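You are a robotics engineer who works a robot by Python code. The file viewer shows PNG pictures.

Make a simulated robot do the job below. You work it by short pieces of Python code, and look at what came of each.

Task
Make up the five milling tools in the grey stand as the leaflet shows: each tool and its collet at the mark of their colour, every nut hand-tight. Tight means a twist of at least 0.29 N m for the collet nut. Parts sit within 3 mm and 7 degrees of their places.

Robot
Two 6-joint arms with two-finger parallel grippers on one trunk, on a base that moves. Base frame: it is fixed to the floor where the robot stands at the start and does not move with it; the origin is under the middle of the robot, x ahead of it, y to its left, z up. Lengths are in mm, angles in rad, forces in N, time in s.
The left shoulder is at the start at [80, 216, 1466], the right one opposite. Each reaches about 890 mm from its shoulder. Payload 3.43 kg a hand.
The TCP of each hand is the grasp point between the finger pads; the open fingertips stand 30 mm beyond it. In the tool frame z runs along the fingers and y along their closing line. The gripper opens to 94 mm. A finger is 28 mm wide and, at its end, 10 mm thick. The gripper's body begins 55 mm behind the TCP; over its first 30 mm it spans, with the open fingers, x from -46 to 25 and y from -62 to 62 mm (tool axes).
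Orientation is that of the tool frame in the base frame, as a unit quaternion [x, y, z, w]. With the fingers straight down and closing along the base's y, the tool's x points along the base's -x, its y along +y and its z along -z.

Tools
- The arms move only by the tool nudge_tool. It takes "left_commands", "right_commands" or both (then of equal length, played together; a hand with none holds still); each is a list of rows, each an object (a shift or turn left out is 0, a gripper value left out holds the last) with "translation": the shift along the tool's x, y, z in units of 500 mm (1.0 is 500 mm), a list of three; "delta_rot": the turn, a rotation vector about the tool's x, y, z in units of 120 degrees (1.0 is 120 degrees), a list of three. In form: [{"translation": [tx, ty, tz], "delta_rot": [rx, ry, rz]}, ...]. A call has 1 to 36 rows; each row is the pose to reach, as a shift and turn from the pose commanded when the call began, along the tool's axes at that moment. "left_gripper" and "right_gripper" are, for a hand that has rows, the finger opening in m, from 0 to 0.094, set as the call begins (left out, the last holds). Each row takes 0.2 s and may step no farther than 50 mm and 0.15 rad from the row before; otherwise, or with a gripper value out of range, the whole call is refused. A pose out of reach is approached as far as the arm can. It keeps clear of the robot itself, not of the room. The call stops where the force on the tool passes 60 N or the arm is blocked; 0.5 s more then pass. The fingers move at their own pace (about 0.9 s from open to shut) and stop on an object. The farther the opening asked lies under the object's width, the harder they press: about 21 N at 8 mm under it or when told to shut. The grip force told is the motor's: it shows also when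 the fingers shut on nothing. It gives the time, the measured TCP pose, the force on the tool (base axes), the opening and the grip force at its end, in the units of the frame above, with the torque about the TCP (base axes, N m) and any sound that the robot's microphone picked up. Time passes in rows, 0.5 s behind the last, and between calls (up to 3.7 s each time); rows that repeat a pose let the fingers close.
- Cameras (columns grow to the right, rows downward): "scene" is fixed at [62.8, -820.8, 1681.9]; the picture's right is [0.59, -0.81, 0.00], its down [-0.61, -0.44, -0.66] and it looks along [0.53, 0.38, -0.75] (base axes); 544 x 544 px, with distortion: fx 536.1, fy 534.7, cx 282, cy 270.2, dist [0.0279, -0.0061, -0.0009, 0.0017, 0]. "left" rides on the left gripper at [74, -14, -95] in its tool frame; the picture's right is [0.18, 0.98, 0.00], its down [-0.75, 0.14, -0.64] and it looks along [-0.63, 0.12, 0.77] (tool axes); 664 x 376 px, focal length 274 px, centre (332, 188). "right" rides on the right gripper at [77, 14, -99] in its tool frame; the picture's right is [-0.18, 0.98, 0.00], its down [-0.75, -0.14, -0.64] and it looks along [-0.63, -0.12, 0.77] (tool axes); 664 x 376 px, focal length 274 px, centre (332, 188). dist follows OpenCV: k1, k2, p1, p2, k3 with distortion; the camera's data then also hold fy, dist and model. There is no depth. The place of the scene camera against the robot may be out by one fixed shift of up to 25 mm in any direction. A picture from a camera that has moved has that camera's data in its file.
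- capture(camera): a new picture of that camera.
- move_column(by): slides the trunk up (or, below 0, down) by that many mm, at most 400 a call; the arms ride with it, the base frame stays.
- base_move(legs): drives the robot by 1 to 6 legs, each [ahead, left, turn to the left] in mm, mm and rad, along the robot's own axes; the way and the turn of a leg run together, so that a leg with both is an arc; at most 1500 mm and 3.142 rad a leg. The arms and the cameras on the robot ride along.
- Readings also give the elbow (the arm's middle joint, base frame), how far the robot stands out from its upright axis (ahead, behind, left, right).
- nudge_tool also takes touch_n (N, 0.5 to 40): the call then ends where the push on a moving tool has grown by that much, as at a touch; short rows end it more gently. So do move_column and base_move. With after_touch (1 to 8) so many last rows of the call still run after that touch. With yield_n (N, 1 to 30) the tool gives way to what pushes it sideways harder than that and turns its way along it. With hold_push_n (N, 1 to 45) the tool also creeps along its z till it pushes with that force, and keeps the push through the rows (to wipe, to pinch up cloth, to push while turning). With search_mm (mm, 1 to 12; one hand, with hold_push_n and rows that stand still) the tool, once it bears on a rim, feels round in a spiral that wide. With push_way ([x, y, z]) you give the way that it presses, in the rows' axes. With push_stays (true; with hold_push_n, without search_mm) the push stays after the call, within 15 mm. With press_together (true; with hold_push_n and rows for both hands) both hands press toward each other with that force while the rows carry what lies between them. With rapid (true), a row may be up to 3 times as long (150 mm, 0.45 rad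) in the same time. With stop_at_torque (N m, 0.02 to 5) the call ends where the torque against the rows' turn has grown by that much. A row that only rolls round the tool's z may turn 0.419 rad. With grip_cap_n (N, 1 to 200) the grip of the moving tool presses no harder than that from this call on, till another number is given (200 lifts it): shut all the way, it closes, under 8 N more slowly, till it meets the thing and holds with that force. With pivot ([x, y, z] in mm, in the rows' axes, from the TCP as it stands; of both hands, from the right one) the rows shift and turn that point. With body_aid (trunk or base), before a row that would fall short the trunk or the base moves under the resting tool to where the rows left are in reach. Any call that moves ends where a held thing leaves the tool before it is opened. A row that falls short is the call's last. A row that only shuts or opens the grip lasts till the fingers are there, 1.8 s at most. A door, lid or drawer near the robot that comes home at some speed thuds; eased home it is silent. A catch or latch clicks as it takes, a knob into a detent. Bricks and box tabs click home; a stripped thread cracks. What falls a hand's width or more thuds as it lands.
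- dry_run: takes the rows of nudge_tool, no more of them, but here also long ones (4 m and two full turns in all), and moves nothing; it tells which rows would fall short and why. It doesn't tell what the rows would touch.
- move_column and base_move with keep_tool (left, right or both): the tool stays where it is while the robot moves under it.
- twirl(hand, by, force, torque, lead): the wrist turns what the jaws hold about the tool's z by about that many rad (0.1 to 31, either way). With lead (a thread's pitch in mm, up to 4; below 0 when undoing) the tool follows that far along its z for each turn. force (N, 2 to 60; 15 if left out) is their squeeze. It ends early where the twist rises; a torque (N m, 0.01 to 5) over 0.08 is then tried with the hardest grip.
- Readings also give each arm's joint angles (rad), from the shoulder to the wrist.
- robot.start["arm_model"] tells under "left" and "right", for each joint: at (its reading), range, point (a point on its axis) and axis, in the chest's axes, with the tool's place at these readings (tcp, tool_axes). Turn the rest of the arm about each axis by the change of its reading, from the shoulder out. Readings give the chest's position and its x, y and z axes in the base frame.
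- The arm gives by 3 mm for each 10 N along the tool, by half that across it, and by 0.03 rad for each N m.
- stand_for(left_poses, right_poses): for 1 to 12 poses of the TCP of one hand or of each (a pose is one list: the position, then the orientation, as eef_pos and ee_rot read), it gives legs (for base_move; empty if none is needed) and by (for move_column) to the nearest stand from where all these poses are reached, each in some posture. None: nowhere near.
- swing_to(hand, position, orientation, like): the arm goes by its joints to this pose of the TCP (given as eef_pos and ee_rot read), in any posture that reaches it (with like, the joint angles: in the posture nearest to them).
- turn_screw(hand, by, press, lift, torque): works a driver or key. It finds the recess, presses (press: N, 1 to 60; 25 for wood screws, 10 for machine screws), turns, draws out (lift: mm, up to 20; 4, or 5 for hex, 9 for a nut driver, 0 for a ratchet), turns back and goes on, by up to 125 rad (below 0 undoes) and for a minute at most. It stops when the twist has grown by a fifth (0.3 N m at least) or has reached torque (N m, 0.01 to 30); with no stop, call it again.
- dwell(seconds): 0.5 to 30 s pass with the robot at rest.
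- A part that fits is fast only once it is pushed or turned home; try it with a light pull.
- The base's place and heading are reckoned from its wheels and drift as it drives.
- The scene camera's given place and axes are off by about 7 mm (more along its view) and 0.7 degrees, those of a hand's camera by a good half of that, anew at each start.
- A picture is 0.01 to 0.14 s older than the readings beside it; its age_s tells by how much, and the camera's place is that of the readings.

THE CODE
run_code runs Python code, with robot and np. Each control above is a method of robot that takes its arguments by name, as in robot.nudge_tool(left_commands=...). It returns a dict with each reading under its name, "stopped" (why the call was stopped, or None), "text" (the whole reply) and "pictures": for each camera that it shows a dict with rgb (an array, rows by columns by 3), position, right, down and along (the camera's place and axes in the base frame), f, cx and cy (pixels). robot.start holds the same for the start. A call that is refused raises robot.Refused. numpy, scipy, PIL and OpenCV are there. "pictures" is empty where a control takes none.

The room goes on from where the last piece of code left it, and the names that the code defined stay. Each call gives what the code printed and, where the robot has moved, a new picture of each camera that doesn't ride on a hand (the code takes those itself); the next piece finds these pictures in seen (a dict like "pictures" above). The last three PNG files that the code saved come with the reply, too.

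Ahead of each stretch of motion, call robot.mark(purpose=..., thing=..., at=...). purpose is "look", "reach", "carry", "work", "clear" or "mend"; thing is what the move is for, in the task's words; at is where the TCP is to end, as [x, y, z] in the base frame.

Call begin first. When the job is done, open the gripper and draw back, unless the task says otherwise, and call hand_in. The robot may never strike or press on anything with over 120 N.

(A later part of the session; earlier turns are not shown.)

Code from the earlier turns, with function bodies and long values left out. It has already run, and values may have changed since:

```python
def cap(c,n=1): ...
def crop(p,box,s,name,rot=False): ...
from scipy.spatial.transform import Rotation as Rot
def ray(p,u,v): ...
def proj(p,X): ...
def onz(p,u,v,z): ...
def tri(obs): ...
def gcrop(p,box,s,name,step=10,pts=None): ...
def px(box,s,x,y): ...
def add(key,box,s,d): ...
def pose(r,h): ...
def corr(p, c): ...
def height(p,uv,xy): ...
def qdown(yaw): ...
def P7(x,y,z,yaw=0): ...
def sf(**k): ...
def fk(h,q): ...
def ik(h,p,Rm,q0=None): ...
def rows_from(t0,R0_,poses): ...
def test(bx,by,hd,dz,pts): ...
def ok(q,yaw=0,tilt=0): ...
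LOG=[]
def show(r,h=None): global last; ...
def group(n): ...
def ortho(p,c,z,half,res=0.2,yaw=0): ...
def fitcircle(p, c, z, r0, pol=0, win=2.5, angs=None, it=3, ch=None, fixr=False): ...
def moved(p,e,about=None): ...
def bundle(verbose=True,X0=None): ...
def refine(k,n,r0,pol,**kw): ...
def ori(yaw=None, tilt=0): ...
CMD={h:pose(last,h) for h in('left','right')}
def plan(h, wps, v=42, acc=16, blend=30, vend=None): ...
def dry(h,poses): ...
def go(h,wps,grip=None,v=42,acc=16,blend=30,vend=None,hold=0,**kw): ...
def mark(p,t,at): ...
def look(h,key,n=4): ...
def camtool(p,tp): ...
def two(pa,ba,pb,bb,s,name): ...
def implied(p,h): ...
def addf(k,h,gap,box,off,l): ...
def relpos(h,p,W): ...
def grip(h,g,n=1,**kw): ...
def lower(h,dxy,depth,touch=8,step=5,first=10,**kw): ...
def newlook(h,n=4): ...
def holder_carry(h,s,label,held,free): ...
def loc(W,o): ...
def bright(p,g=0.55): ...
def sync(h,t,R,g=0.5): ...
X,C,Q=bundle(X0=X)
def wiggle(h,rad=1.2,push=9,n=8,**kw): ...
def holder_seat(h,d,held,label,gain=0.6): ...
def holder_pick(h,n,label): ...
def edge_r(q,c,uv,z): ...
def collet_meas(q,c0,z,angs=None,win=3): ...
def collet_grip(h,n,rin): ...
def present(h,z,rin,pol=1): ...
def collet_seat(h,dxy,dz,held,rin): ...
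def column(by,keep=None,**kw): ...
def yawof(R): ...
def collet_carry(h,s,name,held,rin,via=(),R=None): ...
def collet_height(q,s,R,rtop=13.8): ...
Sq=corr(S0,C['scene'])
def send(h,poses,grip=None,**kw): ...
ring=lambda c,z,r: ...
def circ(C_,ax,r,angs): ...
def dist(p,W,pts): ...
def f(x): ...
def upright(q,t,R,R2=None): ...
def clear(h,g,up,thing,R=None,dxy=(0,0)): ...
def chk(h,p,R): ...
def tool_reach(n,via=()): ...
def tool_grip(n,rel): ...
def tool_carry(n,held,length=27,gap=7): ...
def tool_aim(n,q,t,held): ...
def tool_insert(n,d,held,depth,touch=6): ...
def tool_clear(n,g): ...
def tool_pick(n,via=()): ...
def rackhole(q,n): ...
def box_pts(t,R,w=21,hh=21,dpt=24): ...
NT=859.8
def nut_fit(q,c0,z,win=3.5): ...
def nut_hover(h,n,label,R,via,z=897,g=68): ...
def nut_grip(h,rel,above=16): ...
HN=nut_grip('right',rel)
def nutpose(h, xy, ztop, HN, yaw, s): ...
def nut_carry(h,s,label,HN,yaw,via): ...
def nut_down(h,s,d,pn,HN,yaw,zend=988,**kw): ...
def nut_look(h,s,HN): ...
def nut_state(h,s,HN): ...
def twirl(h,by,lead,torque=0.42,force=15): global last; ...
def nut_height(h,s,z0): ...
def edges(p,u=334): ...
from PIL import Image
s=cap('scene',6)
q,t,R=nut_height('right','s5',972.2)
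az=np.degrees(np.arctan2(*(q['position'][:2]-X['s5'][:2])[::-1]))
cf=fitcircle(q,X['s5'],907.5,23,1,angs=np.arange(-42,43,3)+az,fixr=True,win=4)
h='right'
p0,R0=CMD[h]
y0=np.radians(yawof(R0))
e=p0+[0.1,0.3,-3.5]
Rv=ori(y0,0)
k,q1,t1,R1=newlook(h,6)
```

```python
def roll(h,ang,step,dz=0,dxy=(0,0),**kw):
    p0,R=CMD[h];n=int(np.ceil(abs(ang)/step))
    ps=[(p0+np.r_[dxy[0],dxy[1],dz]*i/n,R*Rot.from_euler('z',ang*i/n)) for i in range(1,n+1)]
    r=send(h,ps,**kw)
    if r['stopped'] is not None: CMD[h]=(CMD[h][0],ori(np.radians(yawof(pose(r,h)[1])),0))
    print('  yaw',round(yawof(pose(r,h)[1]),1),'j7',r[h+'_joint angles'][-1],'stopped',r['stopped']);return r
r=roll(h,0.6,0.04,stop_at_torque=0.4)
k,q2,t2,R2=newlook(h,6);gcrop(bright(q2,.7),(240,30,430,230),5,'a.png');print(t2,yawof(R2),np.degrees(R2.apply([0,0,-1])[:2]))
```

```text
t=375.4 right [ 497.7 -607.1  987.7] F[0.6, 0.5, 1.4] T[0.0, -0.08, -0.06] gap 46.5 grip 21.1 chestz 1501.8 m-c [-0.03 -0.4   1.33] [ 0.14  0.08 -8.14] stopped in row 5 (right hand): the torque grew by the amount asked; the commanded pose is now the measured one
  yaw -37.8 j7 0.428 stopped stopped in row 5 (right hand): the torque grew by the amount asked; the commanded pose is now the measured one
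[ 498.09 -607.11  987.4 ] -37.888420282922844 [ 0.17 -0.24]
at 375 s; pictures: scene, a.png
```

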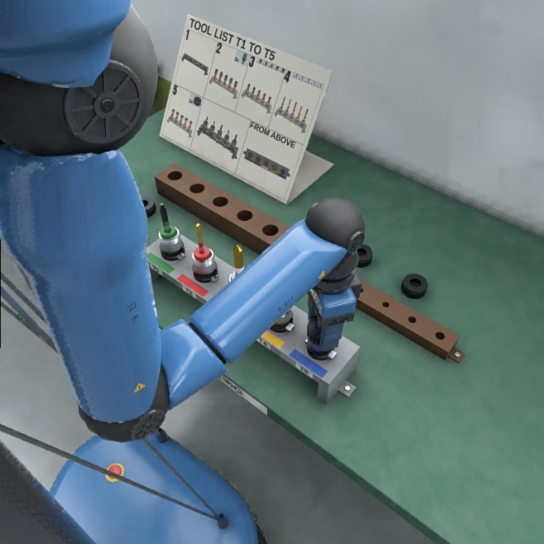

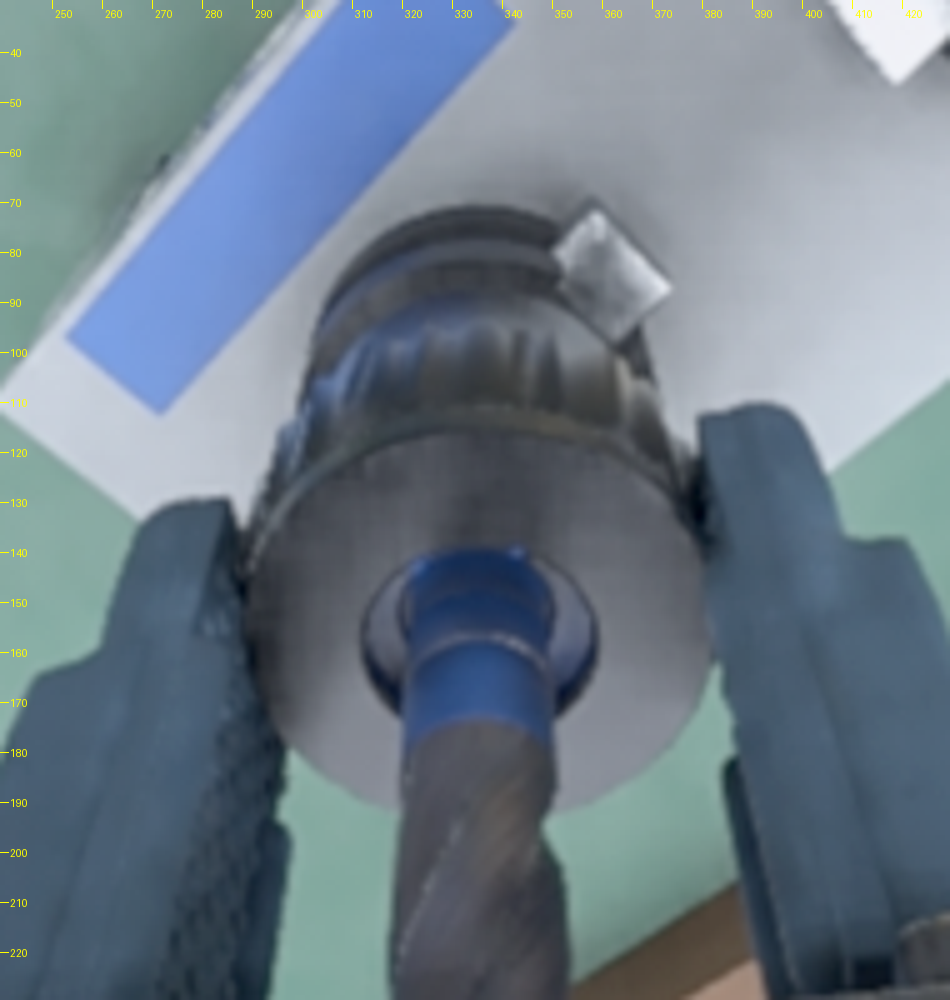

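```python
def ribs(q,c,z=963,r=24.3,a0=-45,a1=45):
    az=np.degrees(np.arctan2(*(q['position'][:2]-c[:2])[::-1]))
    A=np.arange(round(az)+a0,round(az)+a1,.5);import cv2
    g=q['rgb'].astype(np.float32).mean(2);out=[]
    for zz in np.arange(z-5,z+5.1,1):
        uv=proj(q,np.c_[c[0]+r*np.cos(np.radians(A)),c[1]+r*np.sin(np.radians(A)),np.full(len(A),zz)]).astype(np.float32)
        out.append(cv2.remap(g,uv[None,:,0],uv[None,:,1],cv2.INTER_CUBIC)[0])
    return A,np.mean(out,0)
p0,R=CMD[h]
ps=[(p0,R*Rot.from_euler('z',a)) for a in [.02,.04,.055,.07,.08,.09,.09,.09]]
r=send(h,ps,stop_at_torque=0.7);print(r['text'])
k,q3,t3,R3=newlook(h,6);gcrop(bright(q3,.7),(240,30,430,230),5,'a.png');print(t3,yawof(R3))
```

```text
t=377.5 right [ 497.7 -607.4  987.7] F[0.6, -0.3, 0.1] T[0.03, 0.0, 0.42] gap 46.9 grip 20.6 chestz 1501.8 m-c [ 0.  -0.3  0. ] [0.15 0.06 0.77] 
t: 377.5
left_eef_pos: [579.3, 27.1, 946.0]
left_ee_rot: [0.026, 1.0, -0.001, 0.001]
left_wrist_force: [0.0, -0.1, 0.3]
left_mean force: [0.12, 0.12, 0.48]
left_ft_torque: [-0.01, -0.01, -0.01]
left_finger_gap: 72.0
left_grasp_force: 0.1
left_joint angles: [0.389, 0.044, 0.0, 1.672, 0.0, -1.716, -0.442]
left_elbow: [282.6, -95.1, 1142.3]
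right_eef_pos: [497.7, -607.4, 987.7]
right_ee_rot: [0.36, 0.933, 0.001, -0.001]
right_wrist_force: [0.6, -0.3, 0.1]
right_mean force: [-0.56, -0.49, 0.68]
right_ft_torque: [0.03, 0.0, 0.42]
right_finger_gap: 46.9
right_grasp_force: 20.6
right_joint angles: [0.236, -0.223, 0.0, 2.075, 0.002, -1.854, 0.503]
right_elbow: [191.4, -537.6, 1140.4]
right joints allow a turn about the tool's z of: [2.443, -3.491]
trunk travel left (down, up): [-833.0, 7.0]
robot x, y, heading: [155.0, -330.6, -0.005]
stands out: [474.0, 380.0, 409.0, 362.0]
chest position: [153.9, -330.3, 1501.8]
chest axes: [[1.0, 0.0005, 0.0], [-0.0005, 1.0, 0.0], [0.0, 0.0, 1.0]]
[ 497.55 -607.06  987.14] -42.23347790318871
at 378 s; pictures: scene, a.png
```

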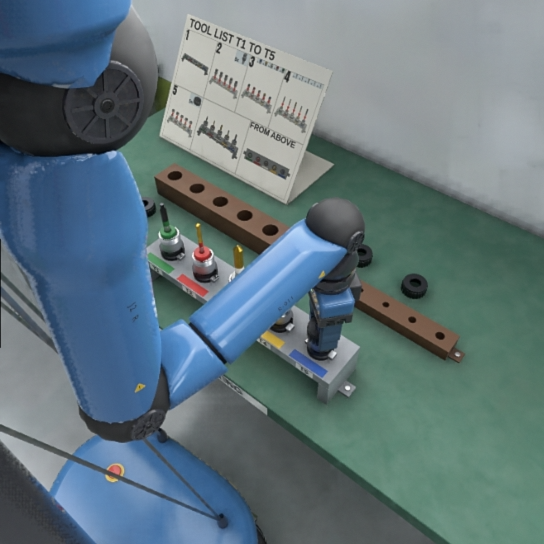

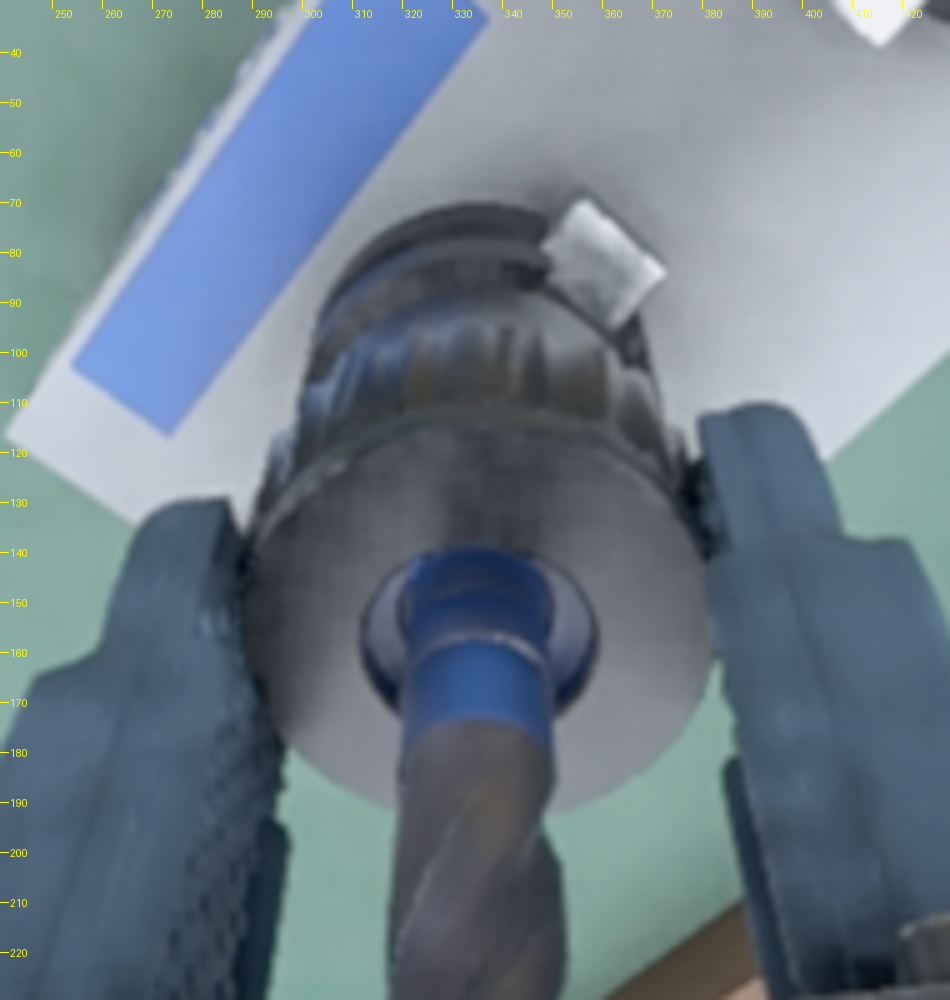

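```python
print(X['nE'],X['nD'])
s=cap('scene',6);S2=dict(Sq);S2['rgb']=s['rgb']
pts=np.vstack([ring(X[n],NT,23.2) for n in('nE','nD','nA')])
gcrop(S2,(330,220,450,320),8,'a.png',pts=proj(S2,pts))
p0,R0=CMD['right']
for n in('nE','nD'):
    yw=np.arctan2(X[n][1]+545,X[n][0]-235)
    for z in (897,880,876,872):
        ps=[(np.r_[X[n][:2],1000],ori(yw)),(np.r_[X[n][:2],z],ori(yw))]
        print(n,np.degrees(yw),z,dry('right',ps)[:330])
```

```text
[ 763.87 -660.79  859.76] [ 774.06 -533.3   859.77]
nE -12.348862312666451 897 every row is in reach
nE -12.348862312666451 880 every row is in reach
nE -12.348862312666451 876 right hand would fall short: row 2 (row 2: the arm is stretched; short by 5.0 mm and 0.0 rad; the last pose is in reach with the trunk moved by -100.0 mm; with body_aid the robot looks for a place from which the rows are in reach)
nE -12.348862312666451 872 right hand would fall short: row 2 (row 2: the arm is stretched; short by 9.0 mm and 0.0 rad; the last pose is in reach with the trunk moved by -100.0 mm; with body_aid the robot looks for a place from which the rows are in reach)
nD 1.243013476841605 897 every row is in reach
nD 1.243013476841605 880 every row is in reach
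nD 1.243013476841605 876 every row is in reach
nD 1.243013476841605 872 right hand would fall short: row 2 (row 2: the arm is stretched; short by 6.0 mm and 0.0 rad; the last pose is in reach with the trunk moved by -100.0 mm; with body_aid the robot looks for a place from which the rows are in reach)
at 378 s; pictures: scene, a.png
```

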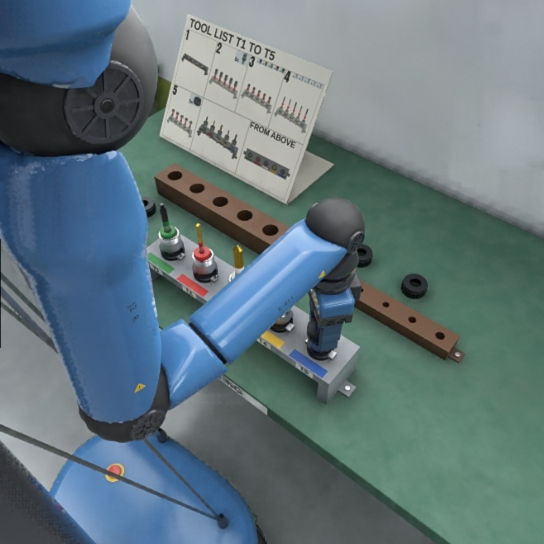

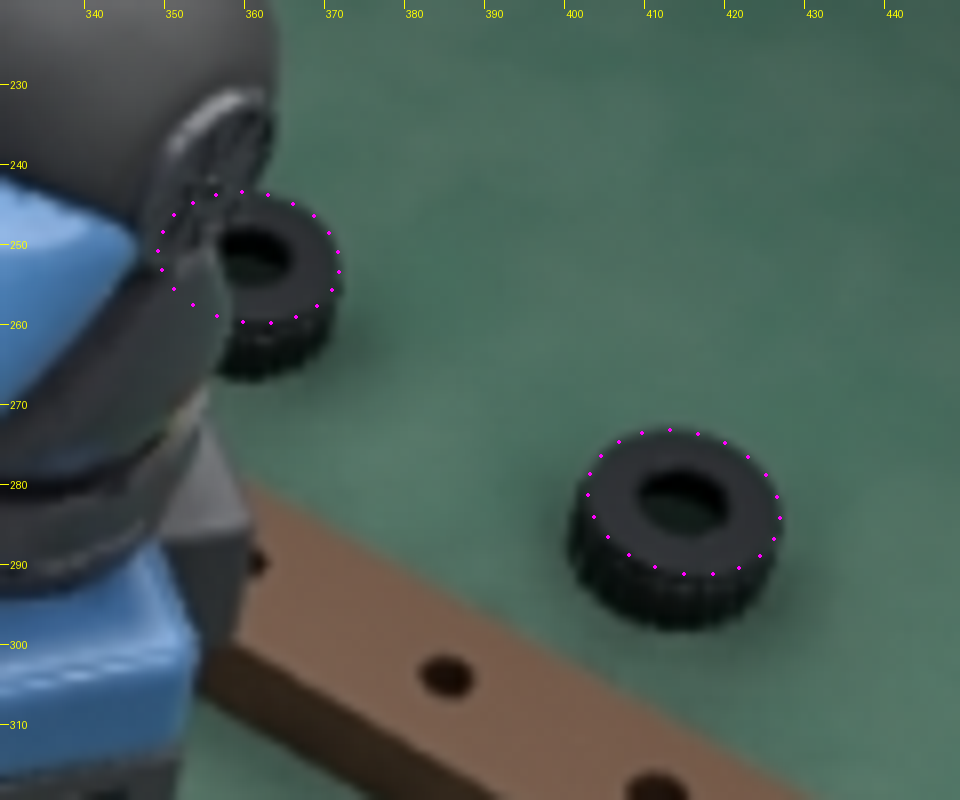

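```python
h='right'
def leave(h,label,g=68,up=26):
    p0,R=CMD[h];R1=ori(np.radians(yawof(R)),0);e=p0+[0,0,up]
    ps=[(p0,R1),(p0,R1)]+[(p0+[0,0,up*f],R1) for f in(.15,.45,.8,1)]
    assert 'every row' in dry(h,ps)
    mark('clear','collet nut of '+label,e);return send(h,ps,grip=g)
leave(h,'T5')
p0,R=CMD[h];yw=np.radians(yawof(R));f=np.array([np.cos(yw),np.sin(yw),0])
ywE=np.radians(-8)
p=np.r_[X['nE'][:2],924];mark('reach','collet nut for T4',[p[0],p[1],876])
go(h,[(p0+45*np.array([np.cos(-.45),np.sin(-.45),0])+[0,0,4],ori(np.radians(-34))),(np.r_[680,-648,985],ori(ywE)),(p,ori(ywE))],blend=36,vend=12)
column(-25)
k,q,t,R_=newlook(h);sync(h,t,R_,.5)
c=nut_fit(q,X['nE'],NT,4.5);rel=c[0]-t;print('rel',rel,c[1:]);gcrop(q,(240,70,430,240),5,'a.png',pts=proj(q,ring(c[0],NT,c[1])))
```

```text
t=379.7 right [ 497.5 -609.  1013.4] F[-0.1, 0.0, 0.3] T[-0.01, 0.01, 0.01] gap 67.8 grip 0.0 chestz 1501.8 m-c [-0.2 -1.9 -0.3] [ 0.04  0.11 -0.1 ] 
t=382.2 right [ 762.4 -665.7  921.5] F[-0.1, -0.1, 0.7] T[-0.01, -0.01, -0.02] gap 67.8 grip 0.1 chestz 1501.8 m-c [-1.47 -4.91 -2.5 ] [ 0.23 -0.02 -0.02] 
t=383.2 stopped=None chest=[155.4, -329.9, 1475.4]
 left: [580.4  26.9 920.4] rot(deg)[-0.11 -0.23 -2.98] F[0.3, -0.1, -0.3] T[0.0, 0.03, -0.04] gap 72.0 grip 0.1
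 right: [ 760.9 -663.8  895.7] rot(deg)[ 0.23  0.   -8.02] F[-0.2, -0.3, -0.8] T[0.0, -0.03, -0.01] gap 67.8 grip 0.0
rel [  1.99   2.01 -36.63] (np.float64(11.850591952916538), 0.10013407374048278, 72)
at 383 s; pictures: scene, a.png
```

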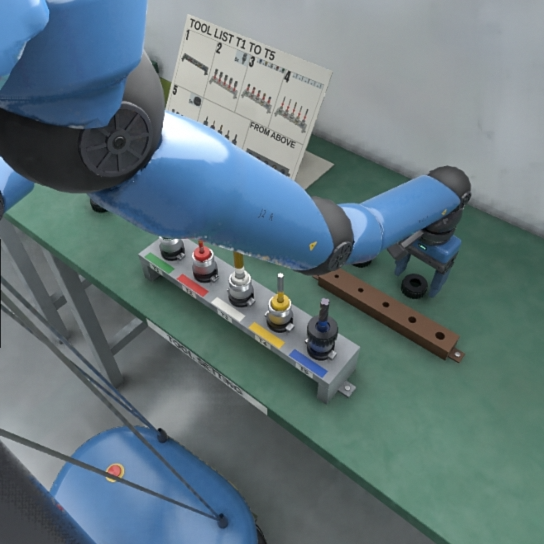

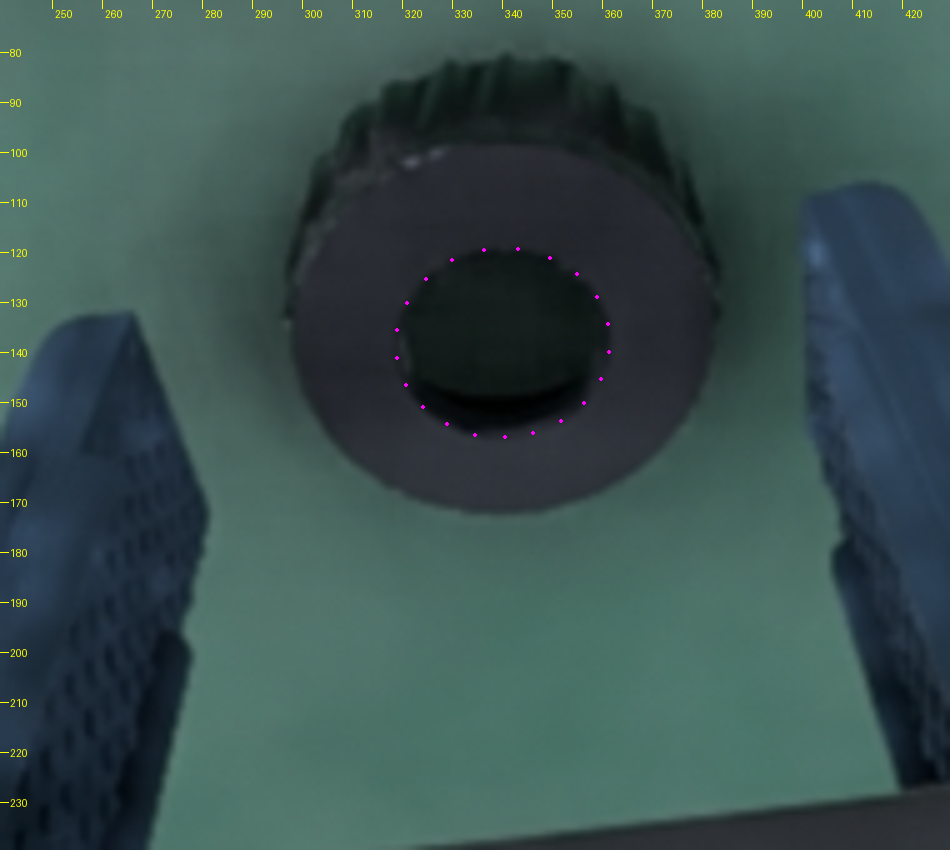

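```python
HN=nut_grip(h,rel,above=16);print(HN)
```

```text
t=384.3 right [ 761.7 -662.3  874.9] F[-0.2, 0.1, 0.3] T[0.0, 0.03, -0.05] gap 67.8 grip 0.0 chestz 1475.4 m-c [-2.79 -2.22 -1.49] [ 0.08 -0.03 -0.02] 
t=385.0 right [ 763.  -662.   876.4] F[-0.4, 0.6, -0.2] T[0.05, 0.01, 0.0] gap 47.0 grip 21.2 chestz 1475.4 m-c [-1.49 -1.92  0.01] [ 0.08 -0.03 -0.02] 
held [ -0.25  -0.02 -16.  ] (np.float64(11.144475376330352), 0.24033858227423632, 72)
[ 0.23 -0.15 16.  ]
at 385 s; pictures: scene, c.png
```

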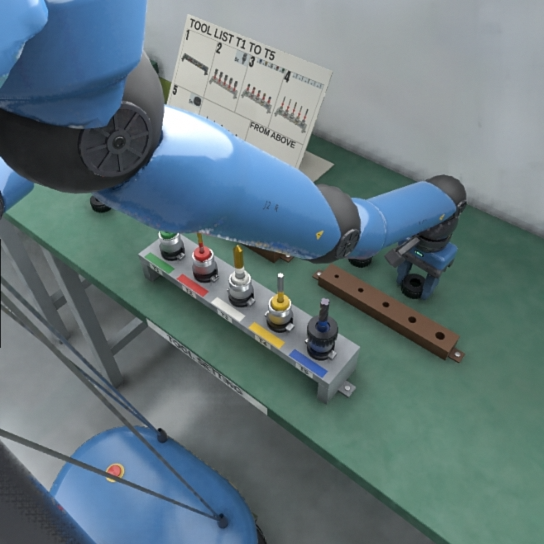

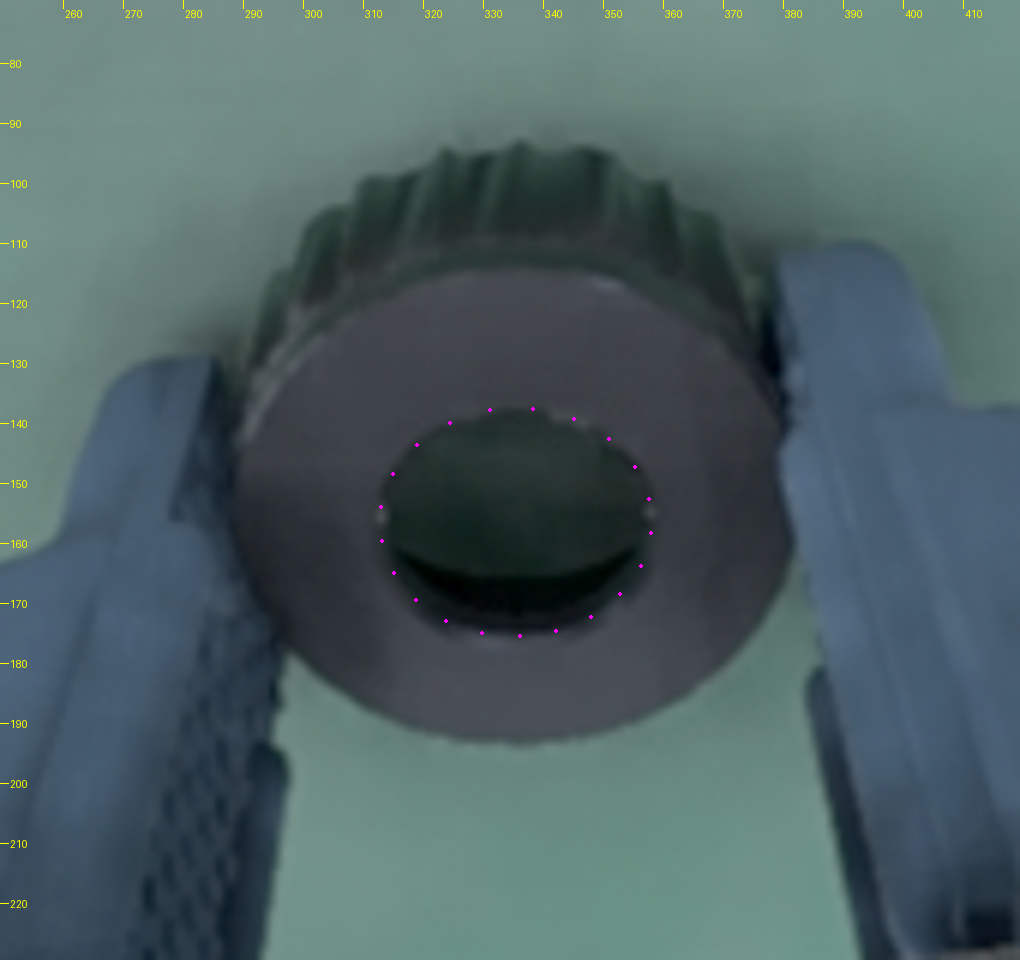

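```python
mark('carry','collet nut for T4',[*X['s4'][:2],982+HN[2]])
column(26)
p0=CMD[h][0];yw4=np.radians(4)
d,pn=nut_carry(h,'s4','T4',HN,yw4,[(np.r_[p0[:2]+[-25,12],970],None),(np.r_[660,-560,1062],ori(np.radians(0),np.radians(4)))])
print(d,pn)
```

```text
t=386.0 stopped=None chest=[154.9, -329.6, 1502.7]
 left: [580.4  27.4 946.4] rot(deg)[-0.11 -0.11 -2.98] F[-0.6, -0.7, -0.4] T[-0.02, -0.03, -0.01] gap 72.0 grip 0.0
 right: [ 762.6 -661.9  901.1] rot(deg)[ 0.23  0.   -8.02] F[-0.6, 0.1, -1.9] T[0.0, 0.02, 0.0] gap 47.0 grip 21.4
t=389.0 right [ 501.6 -518.8 1077.1] F[0.2, 0.8, -1.5] T[0.02, -0.02, -0.01] gap 47.0 grip 20.9 chestz 1502.7 m-c [-0.17 -0.29 -2.68] [ 0.1   0.28 -0.08] 
holder [-0.09 -0.81 52.29] (0.07158027721187743, 56) collet [ 0.68 -1.25 60.49] (0.10103514708721839, 47) nut [ 503.05 -518.03 1062.13] corr [ 1.25 -1.25] [ 2.03 -1.7 ]
[ 1.64 -1.47] [ 503.05 -518.03 1062.13]
at 389 s; pictures: scene, a.png
```

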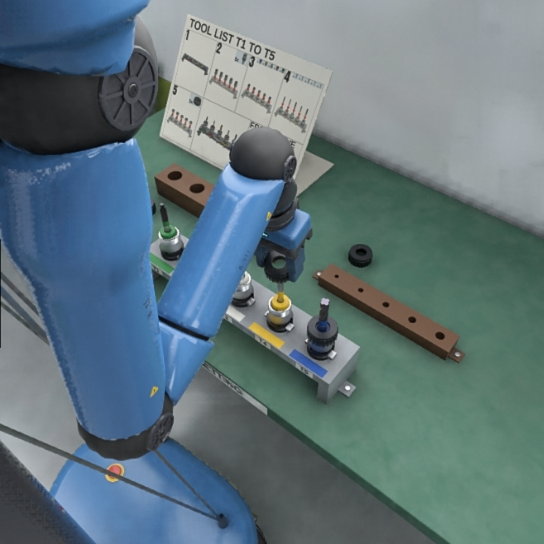

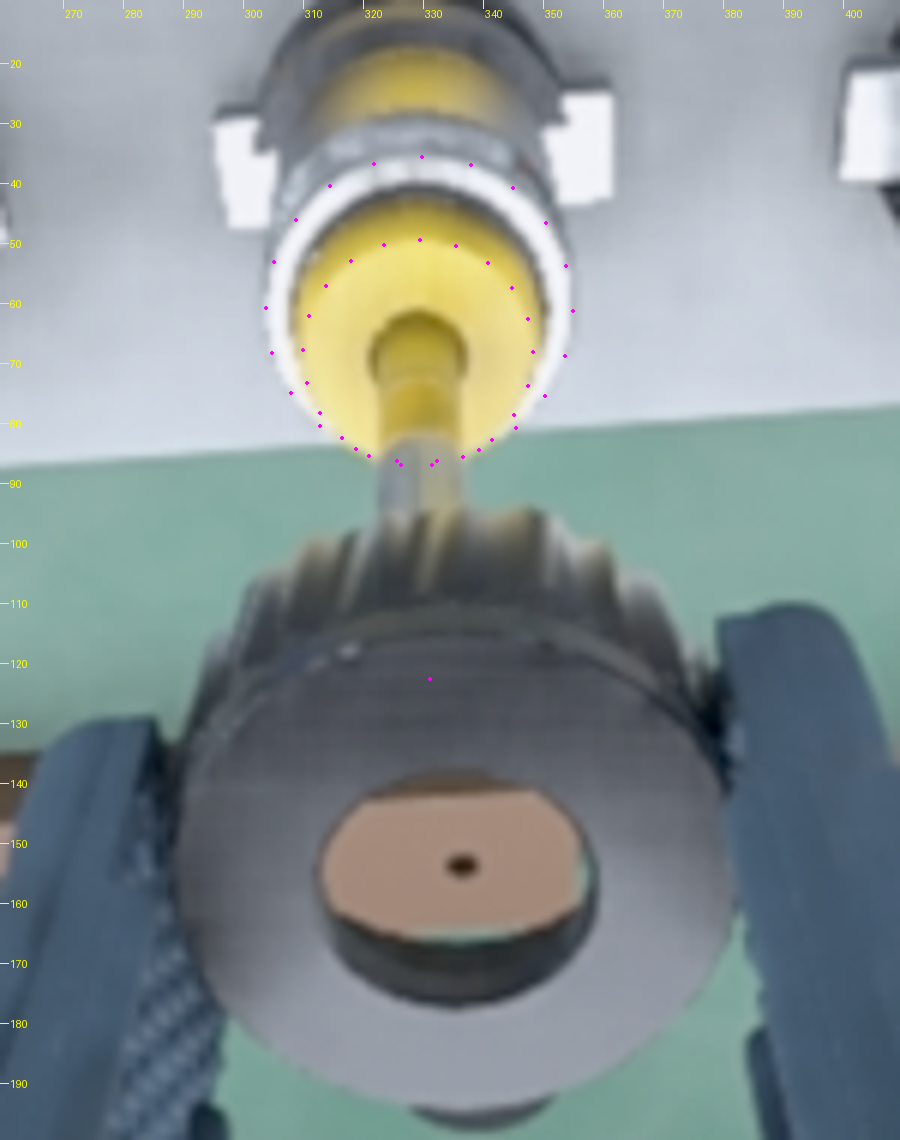

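```python
d1,d2,pn=nut_down(h,'s4',d,pn,HN,yw4)
```

```text
t=391.5 right [ 504.9 -522.  1005.8] F[0.5, -0.4, -1.0] T[0.02, 0.01, 0.0] gap 47.0 grip 21.3 chestz 1501.9 m-c [-0.82 -2.39  0.68] [ 0.01 -0.23 -0.22] 
flange [ 0.83 -0.6  -0.01] (0.059157221491844325, 29) nut [  0.75  -0.47 -16.  ] (np.float64(23.303455416083047), 0.19665000624960527, 42) top z 990.1632022994537 flange-nut [-0.08  1.45] flange-tcp [0.67 0.98] tilt [-0.41  0.06]
at 391 s; pictures: scene, a.png
```

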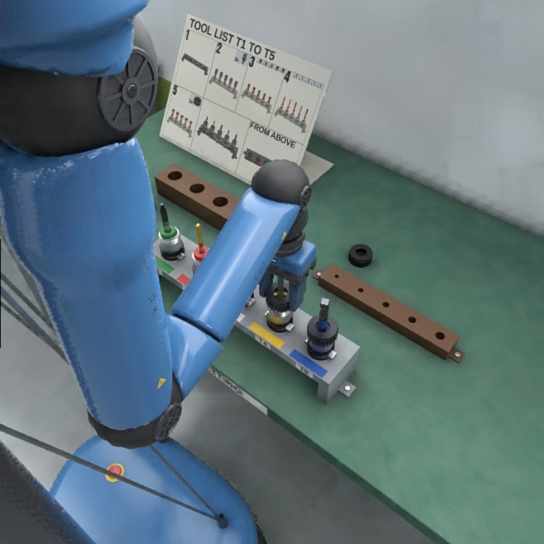

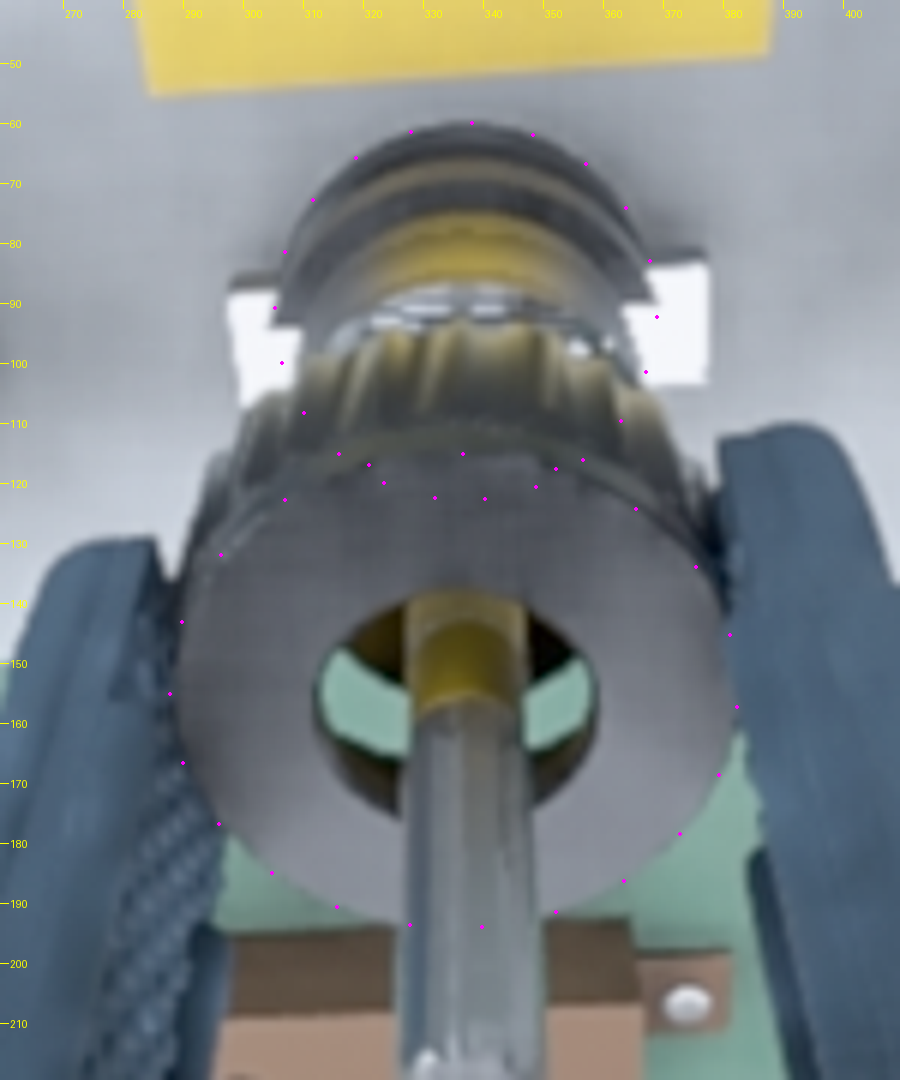

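```python
r=lower(h,[0.2,1.1],18,touch=6,step=3,first=3)
d1,d2,pn=nut_look(h,'s4',HN)
```

```text
t=393.2 right [ 504.5 -520.8  994.3] F[-0.5, -0.6, -2.7] T[0.08, -0.07, 0.0] gap 47.0 grip 21.3 chestz 1501.8 m-c [-0.96 -2.12  0.  ] [ 0.15 -0.06 -0.14] stopped in row 6 (right hand): the force on the tool changed by as much as was asked; the commanded pose now lies on the row's line, as far along as the tool got
flange [ 0.54 -0.19 -0.01] (0.05043303231042984, 29) nut [  0.5   -0.35 -16.  ] (np.float64(23.312087809789876), 0.20072425388988613, 46) top z 978.7898885387114 flange-nut [ 0.47 -0.07] flange-tcp [ 0.97 -0.42] tilt [-0.29 -0.08]
at 393 s; pictures: scene, a.png
```

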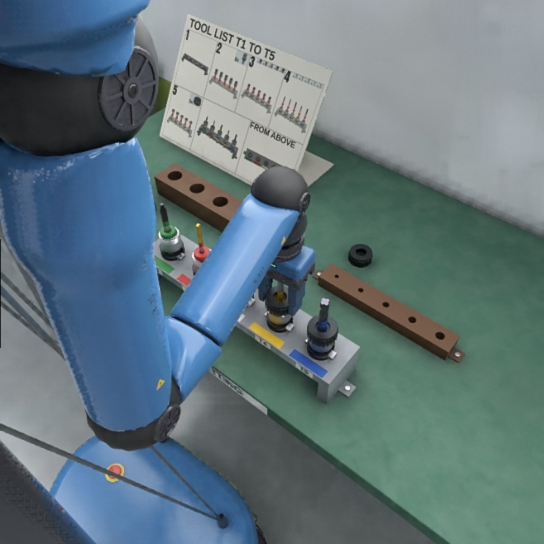

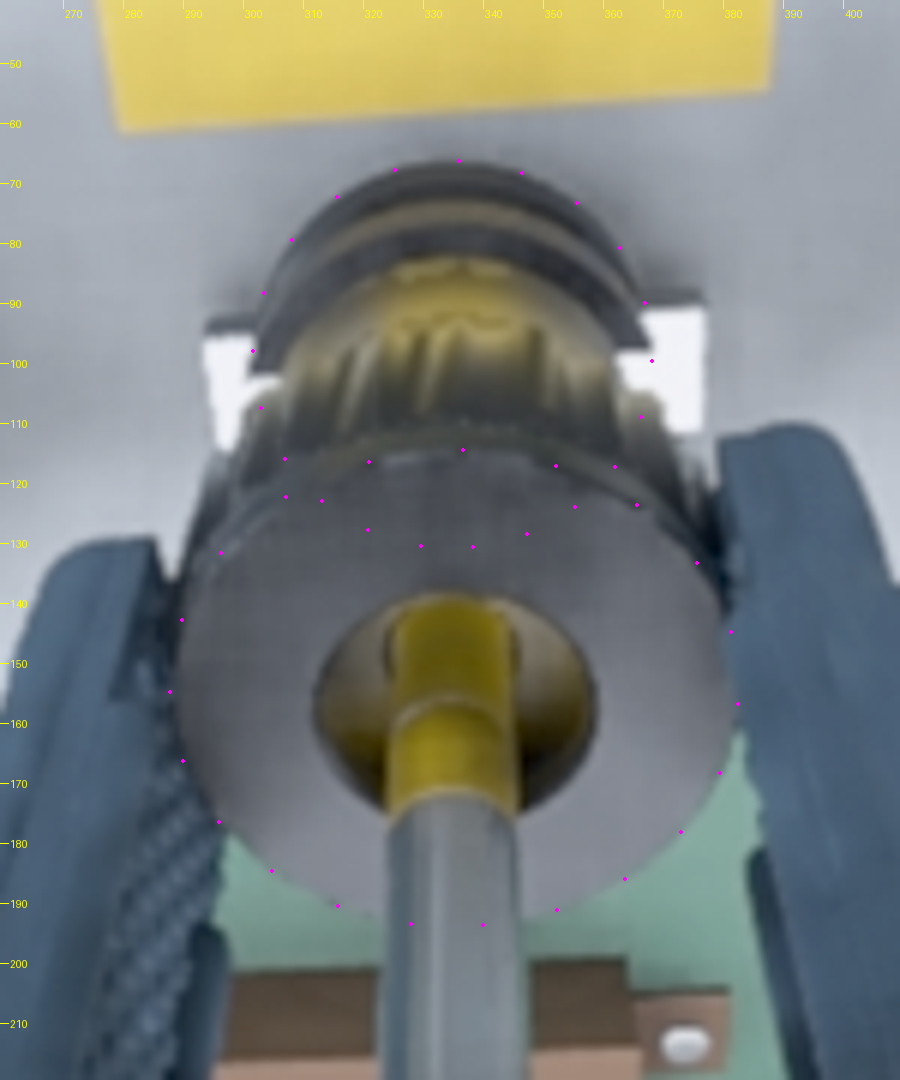

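```python
print([l for l in last['text'].split('\n') if 'allow' in l], last['right_joint angles'])
def prof(ang,vmax=.4,acc=.14):
    n=1
    while True:
        s=np.array([min(vmax,acc*(i+1),acc*1.3*(n-i)) for i in range(n)])
        if s.sum()>=abs(ang):break
        n+=1
    return np.cumsum(s)*ang/s.sum()
def rollrows(h,ang,dz=0,dxy=(0,0),vmax=.4,pre=0):
    p0,R=CMD[h];A=prof(ang,vmax)
    return [(p0,R)]*pre+[(p0+np.r_[dxy[0],dxy[1],dz]*a/ang,R*Rot.from_euler('z',a)) for a in A]
def rows_roll(h,ps):  # rows as for send, but the roll may pass half a turn
    t0,R0_=CMD[h];rows=rows_from(t0,R0_,ps);prev=0
    for r_ in rows:
        a=r_['delta_rot'][2]*np.radians(120);k=np.round((prev-a)/(2*np.pi));a+=2*np.pi*k;prev=a
        r_['delta_rot'][2]=float(a/np.radians(120))
    return rows
ps=rollrows(h,2.7,vmax=.33)
print(dry(h,ps))
# trial of a long stroke's rows (nothing moves)
ps2=[(CMD[h][0],CMD[h][1]*Rot.from_euler('z',a)) for a in np.r_[np.arange(.4,2.81,.4),np.arange(2.4,-2.81,-.4)]]
print(robot.dry_run(right_commands=rows_roll(h,ps2))['text'])
```

```text
["right joints allow a turn about the tool's z of: [2.967, -2.967]"] [-0.093, -0.227, 0.0, 2.096, 0.002, -1.864, 0.026]
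every row is in reach
every row is in reach
at 393 s; pictures: scene
```

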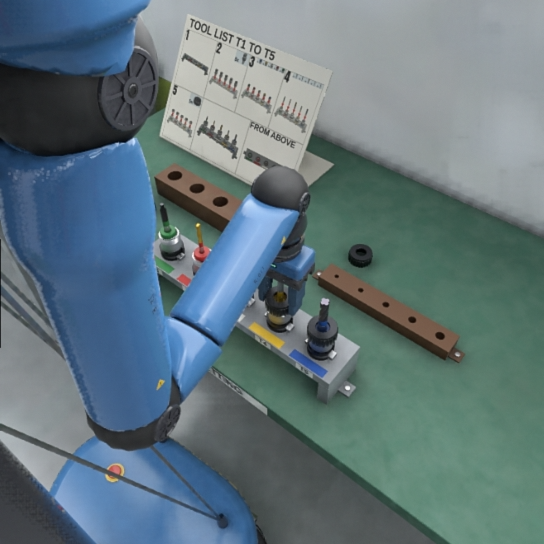

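```python
mark('work','collet nut of T4',[*X['s4'][:2],988])
r=send(h,ps,hold_push_n=5,stop_at_torque=0.2)
print(r['right_joint angles'])
q,t,R=nut_height(h,'s4',977.5);print(yawof(R),np.degrees(R.apply([0,0,-1])[:2]))
```

```text
t=395.7 right [ 502.4 -520.4  993.7] F[-5.3, -0.8, 3.6] T[-0.12, 0.15, 0.06] gap 47.0 grip 21.4 chestz 1503.3 m-c [0. 0. 0.] [-0.19  0.41 -0.1 ] 
[-0.094, -0.223, 0.0, 2.089, -0.002, -1.871, 2.728]
tcp [ 503.34 -519.31  993.93] nut top by size 978.4380676256262 rel [  0.04   0.11 -15.49] by axis 978.3292378350152 (np.float64(23.344033696024535), 0.09664027054596858, 48)
-150.84471262304976 [0.28 0.13]
at 396 s; pictures: scene, a.png
```

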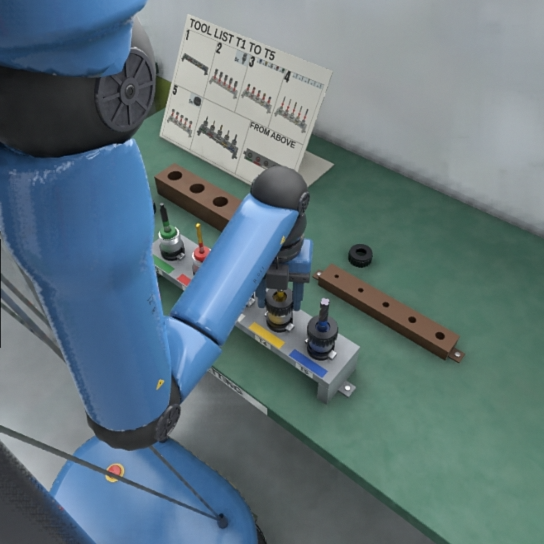

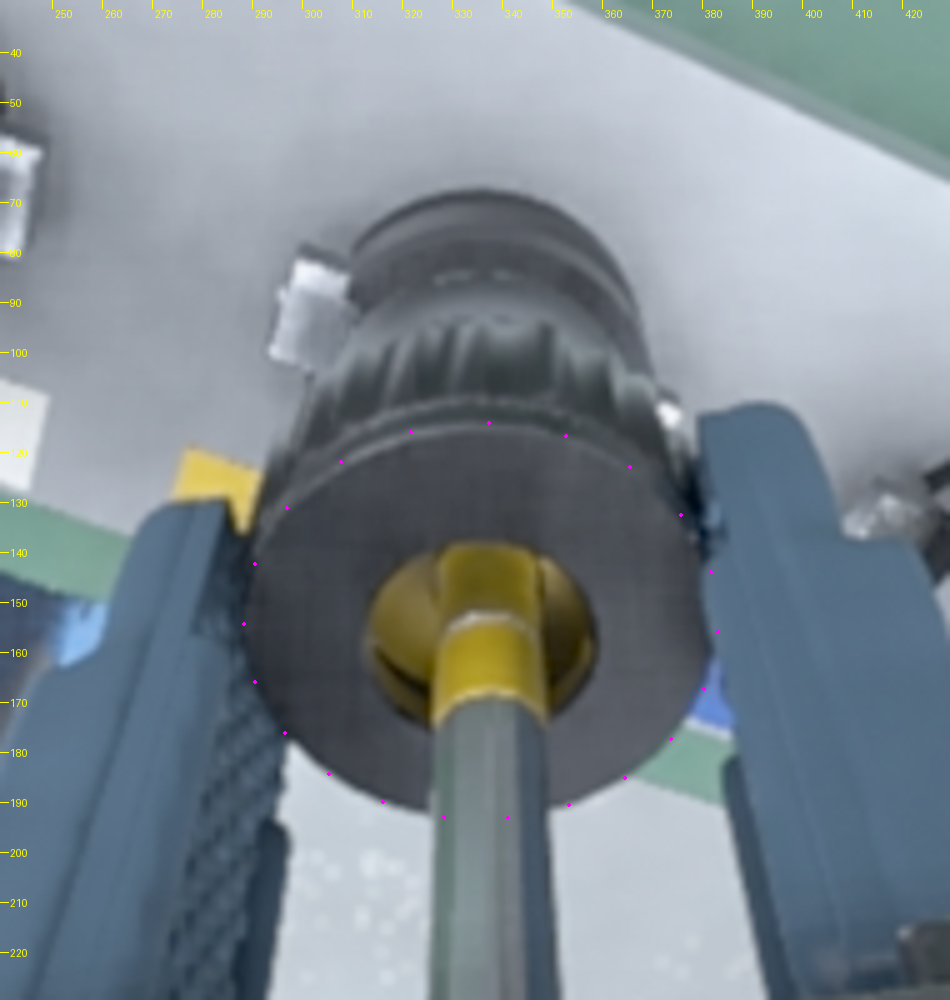

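```python
az=np.degrees(np.arctan2(*(q['position'][:2]-X['s4'][:2])[::-1]))
cf=fitcircle(q,X['s4'],907.5,23,1,angs=np.arange(-42,43,3)+az,fixr=True,win=4);print(cf[0]-X['s4'],cf[0]-t,cf[1:])
print(last['text'])
ps2=rollrows(h,-5.4)
print(len(ps2),robot.dry_run(right_commands=rows_roll(h,ps2))['text'],'|',dry(h,ps2))
```

```text
[-2.49 -0.92 -0.01] [ -1.44  -0.08 -86.43] (23, 0.04702488992436216, 29)
t: 395.7
left_eef_pos: [579.6, 27.5, 946.8]
left_ee_rot: [0.026, 1.0, -0.001, 0.002]
left_wrist_force: [-0.1, 0.3, -0.4]
left_ft_torque: [0.0, 0.01, -0.01]
left_finger_gap: 72.0
left_grasp_force: 0.0
left_joint angles: [0.389, 0.044, 0.0, 1.672, 0.0, -1.716, -0.443]
left_elbow: [287.0, -94.5, 1143.0]
right_eef_pos: [502.4, -520.4, 993.7]
right_ee_rot: [0.968, 0.251, -0.002, 0.001]
right_wrist_force: [-5.3, -0.8, 3.6]
right_ft_torque: [-0.12, 0.15, 0.06]
right_finger_gap: 47.0
right_grasp_force: 21.4
right_joint angles: [-0.094, -0.223, 0.0, 2.089, -0.002, -1.871, 2.728]
right_elbow: [191.5, -546.7, 1140.0]
right joints allow a turn about the tool's z of: [0.175, -5.585]
trunk travel left (down, up): [-834.0, 6.0]
robot x, y, heading: [155.0, -330.6, -0.005]
stands out: [473.0, 380.0, 409.0, 362.0]
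chest position: [154.4, -329.0, 1503.3]
chest axes: [[1.0, 0.0005, 0.0009], [-0.0005, 1.0, 0.0], [-0.0009, 0.0, 1.0]]
16 every row is in reach | right hand would fall short: row 10, 11, 12, 13, 14, 15, 16 (row 10: joint 6 at its end (1 is at the shoulder); short by 1.0 mm and 2.601 rad; another posture of the arm reaches the last pose; with body_aid the robot looks for a place from which the rows are in reach)
at 396 s; pictures: scene
```

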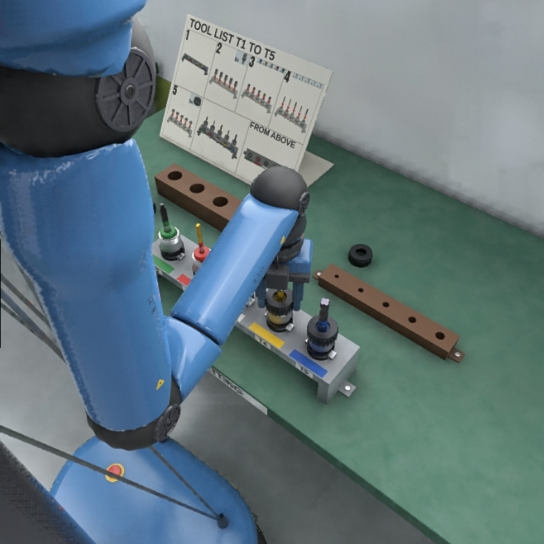

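```python
def rollcall(h,ang,d=(0,0,0),g=None,vmax=.4,A=None,**kw):
    global last
    p0,R=CMD[h];A=prof(ang,vmax) if A is None else np.array(A,float)
    if g is not None:A=np.r_[0,A]
    dl=R.inv().apply(np.array(d,float))
    rows=[{'translation':[float(v) for v in dl*a/ang/500],'delta_rot':[0.,0.,float(a/np.radians(120))]} for a in A]
    tx=robot.dry_run(**{h+'_commands':rows})['text'];assert 'every row' in tx,tx
    a={h+'_commands':rows}
    if g is not None:a[h+'_gripper']=g/1000
    r=robot.nudge_tool(**a,**kw);LOG.append(r);last=r;m=pose(r,h)
    CMD[h]=(m[0],m[1]) if r['stopped'] else (p0+np.array(d),R*Rot.from_euler('z',ang))
    known=('t:','left_','right_','trunk travel','robot x','stands out','chest','left joints allow','right joints allow')
    ex=[l for l in r['text'].split('\n') if l and not l.startswith(known)]
    print(f"t={r['t']} {m[0]} j7 {r[h+'_joint angles'][-1]} F{r[h+'_wrist_force']} T{r[h+'_ft_torque']} gap {r[h+'_finger_gap']} grip {r[h+'_grasp_force']} tilt {np.degrees(m[1].apply([0,0,-1])[:2])}",' | '.join(ex)[:300])
    return r
def j7(h): return last[h+'_joint angles'][-1]
def stroke(h,d=(0,0,0),lim=2.72,pitch=1.8,tq=0.3):
    rollcall(h,-lim-j7(h),d,g=58)
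    a=lim-j7(h);return rollcall(h,a,(0,0,-pitch*a/2/np.pi),g=36,stop_at_torque=tq)
r=stroke(h,(-0.9,-0.1,1.0))
q,t,R=nut_height(h,'s4',976.8)
```

```text
t=400.6 [ 504.4 -519.3  992.9] j7 -2.723 F[-0.4, -0.6, -0.3] T[0.0, -0.05, -0.02] gap 58.1 grip 0.0 tilt [0.24 0.08] 
t=404.7 [ 503.9 -518.1  992.4] j7 2.723 F[-1.9, 2.5, 4.3] T[-0.05, 0.02, 0.05] gap 47.0 grip 21.1 tilt [-0.03  0.11] 
tcp [ 504.71 -519.43  991.86] nut top by size 975.6920642655255 rel [ -2.02  -1.03 -16.17] by axis 978.947508594068 (np.float64(22.92292673879376), 0.1108006415023155, 49)
at 405 s; pictures: scene, a.png
```

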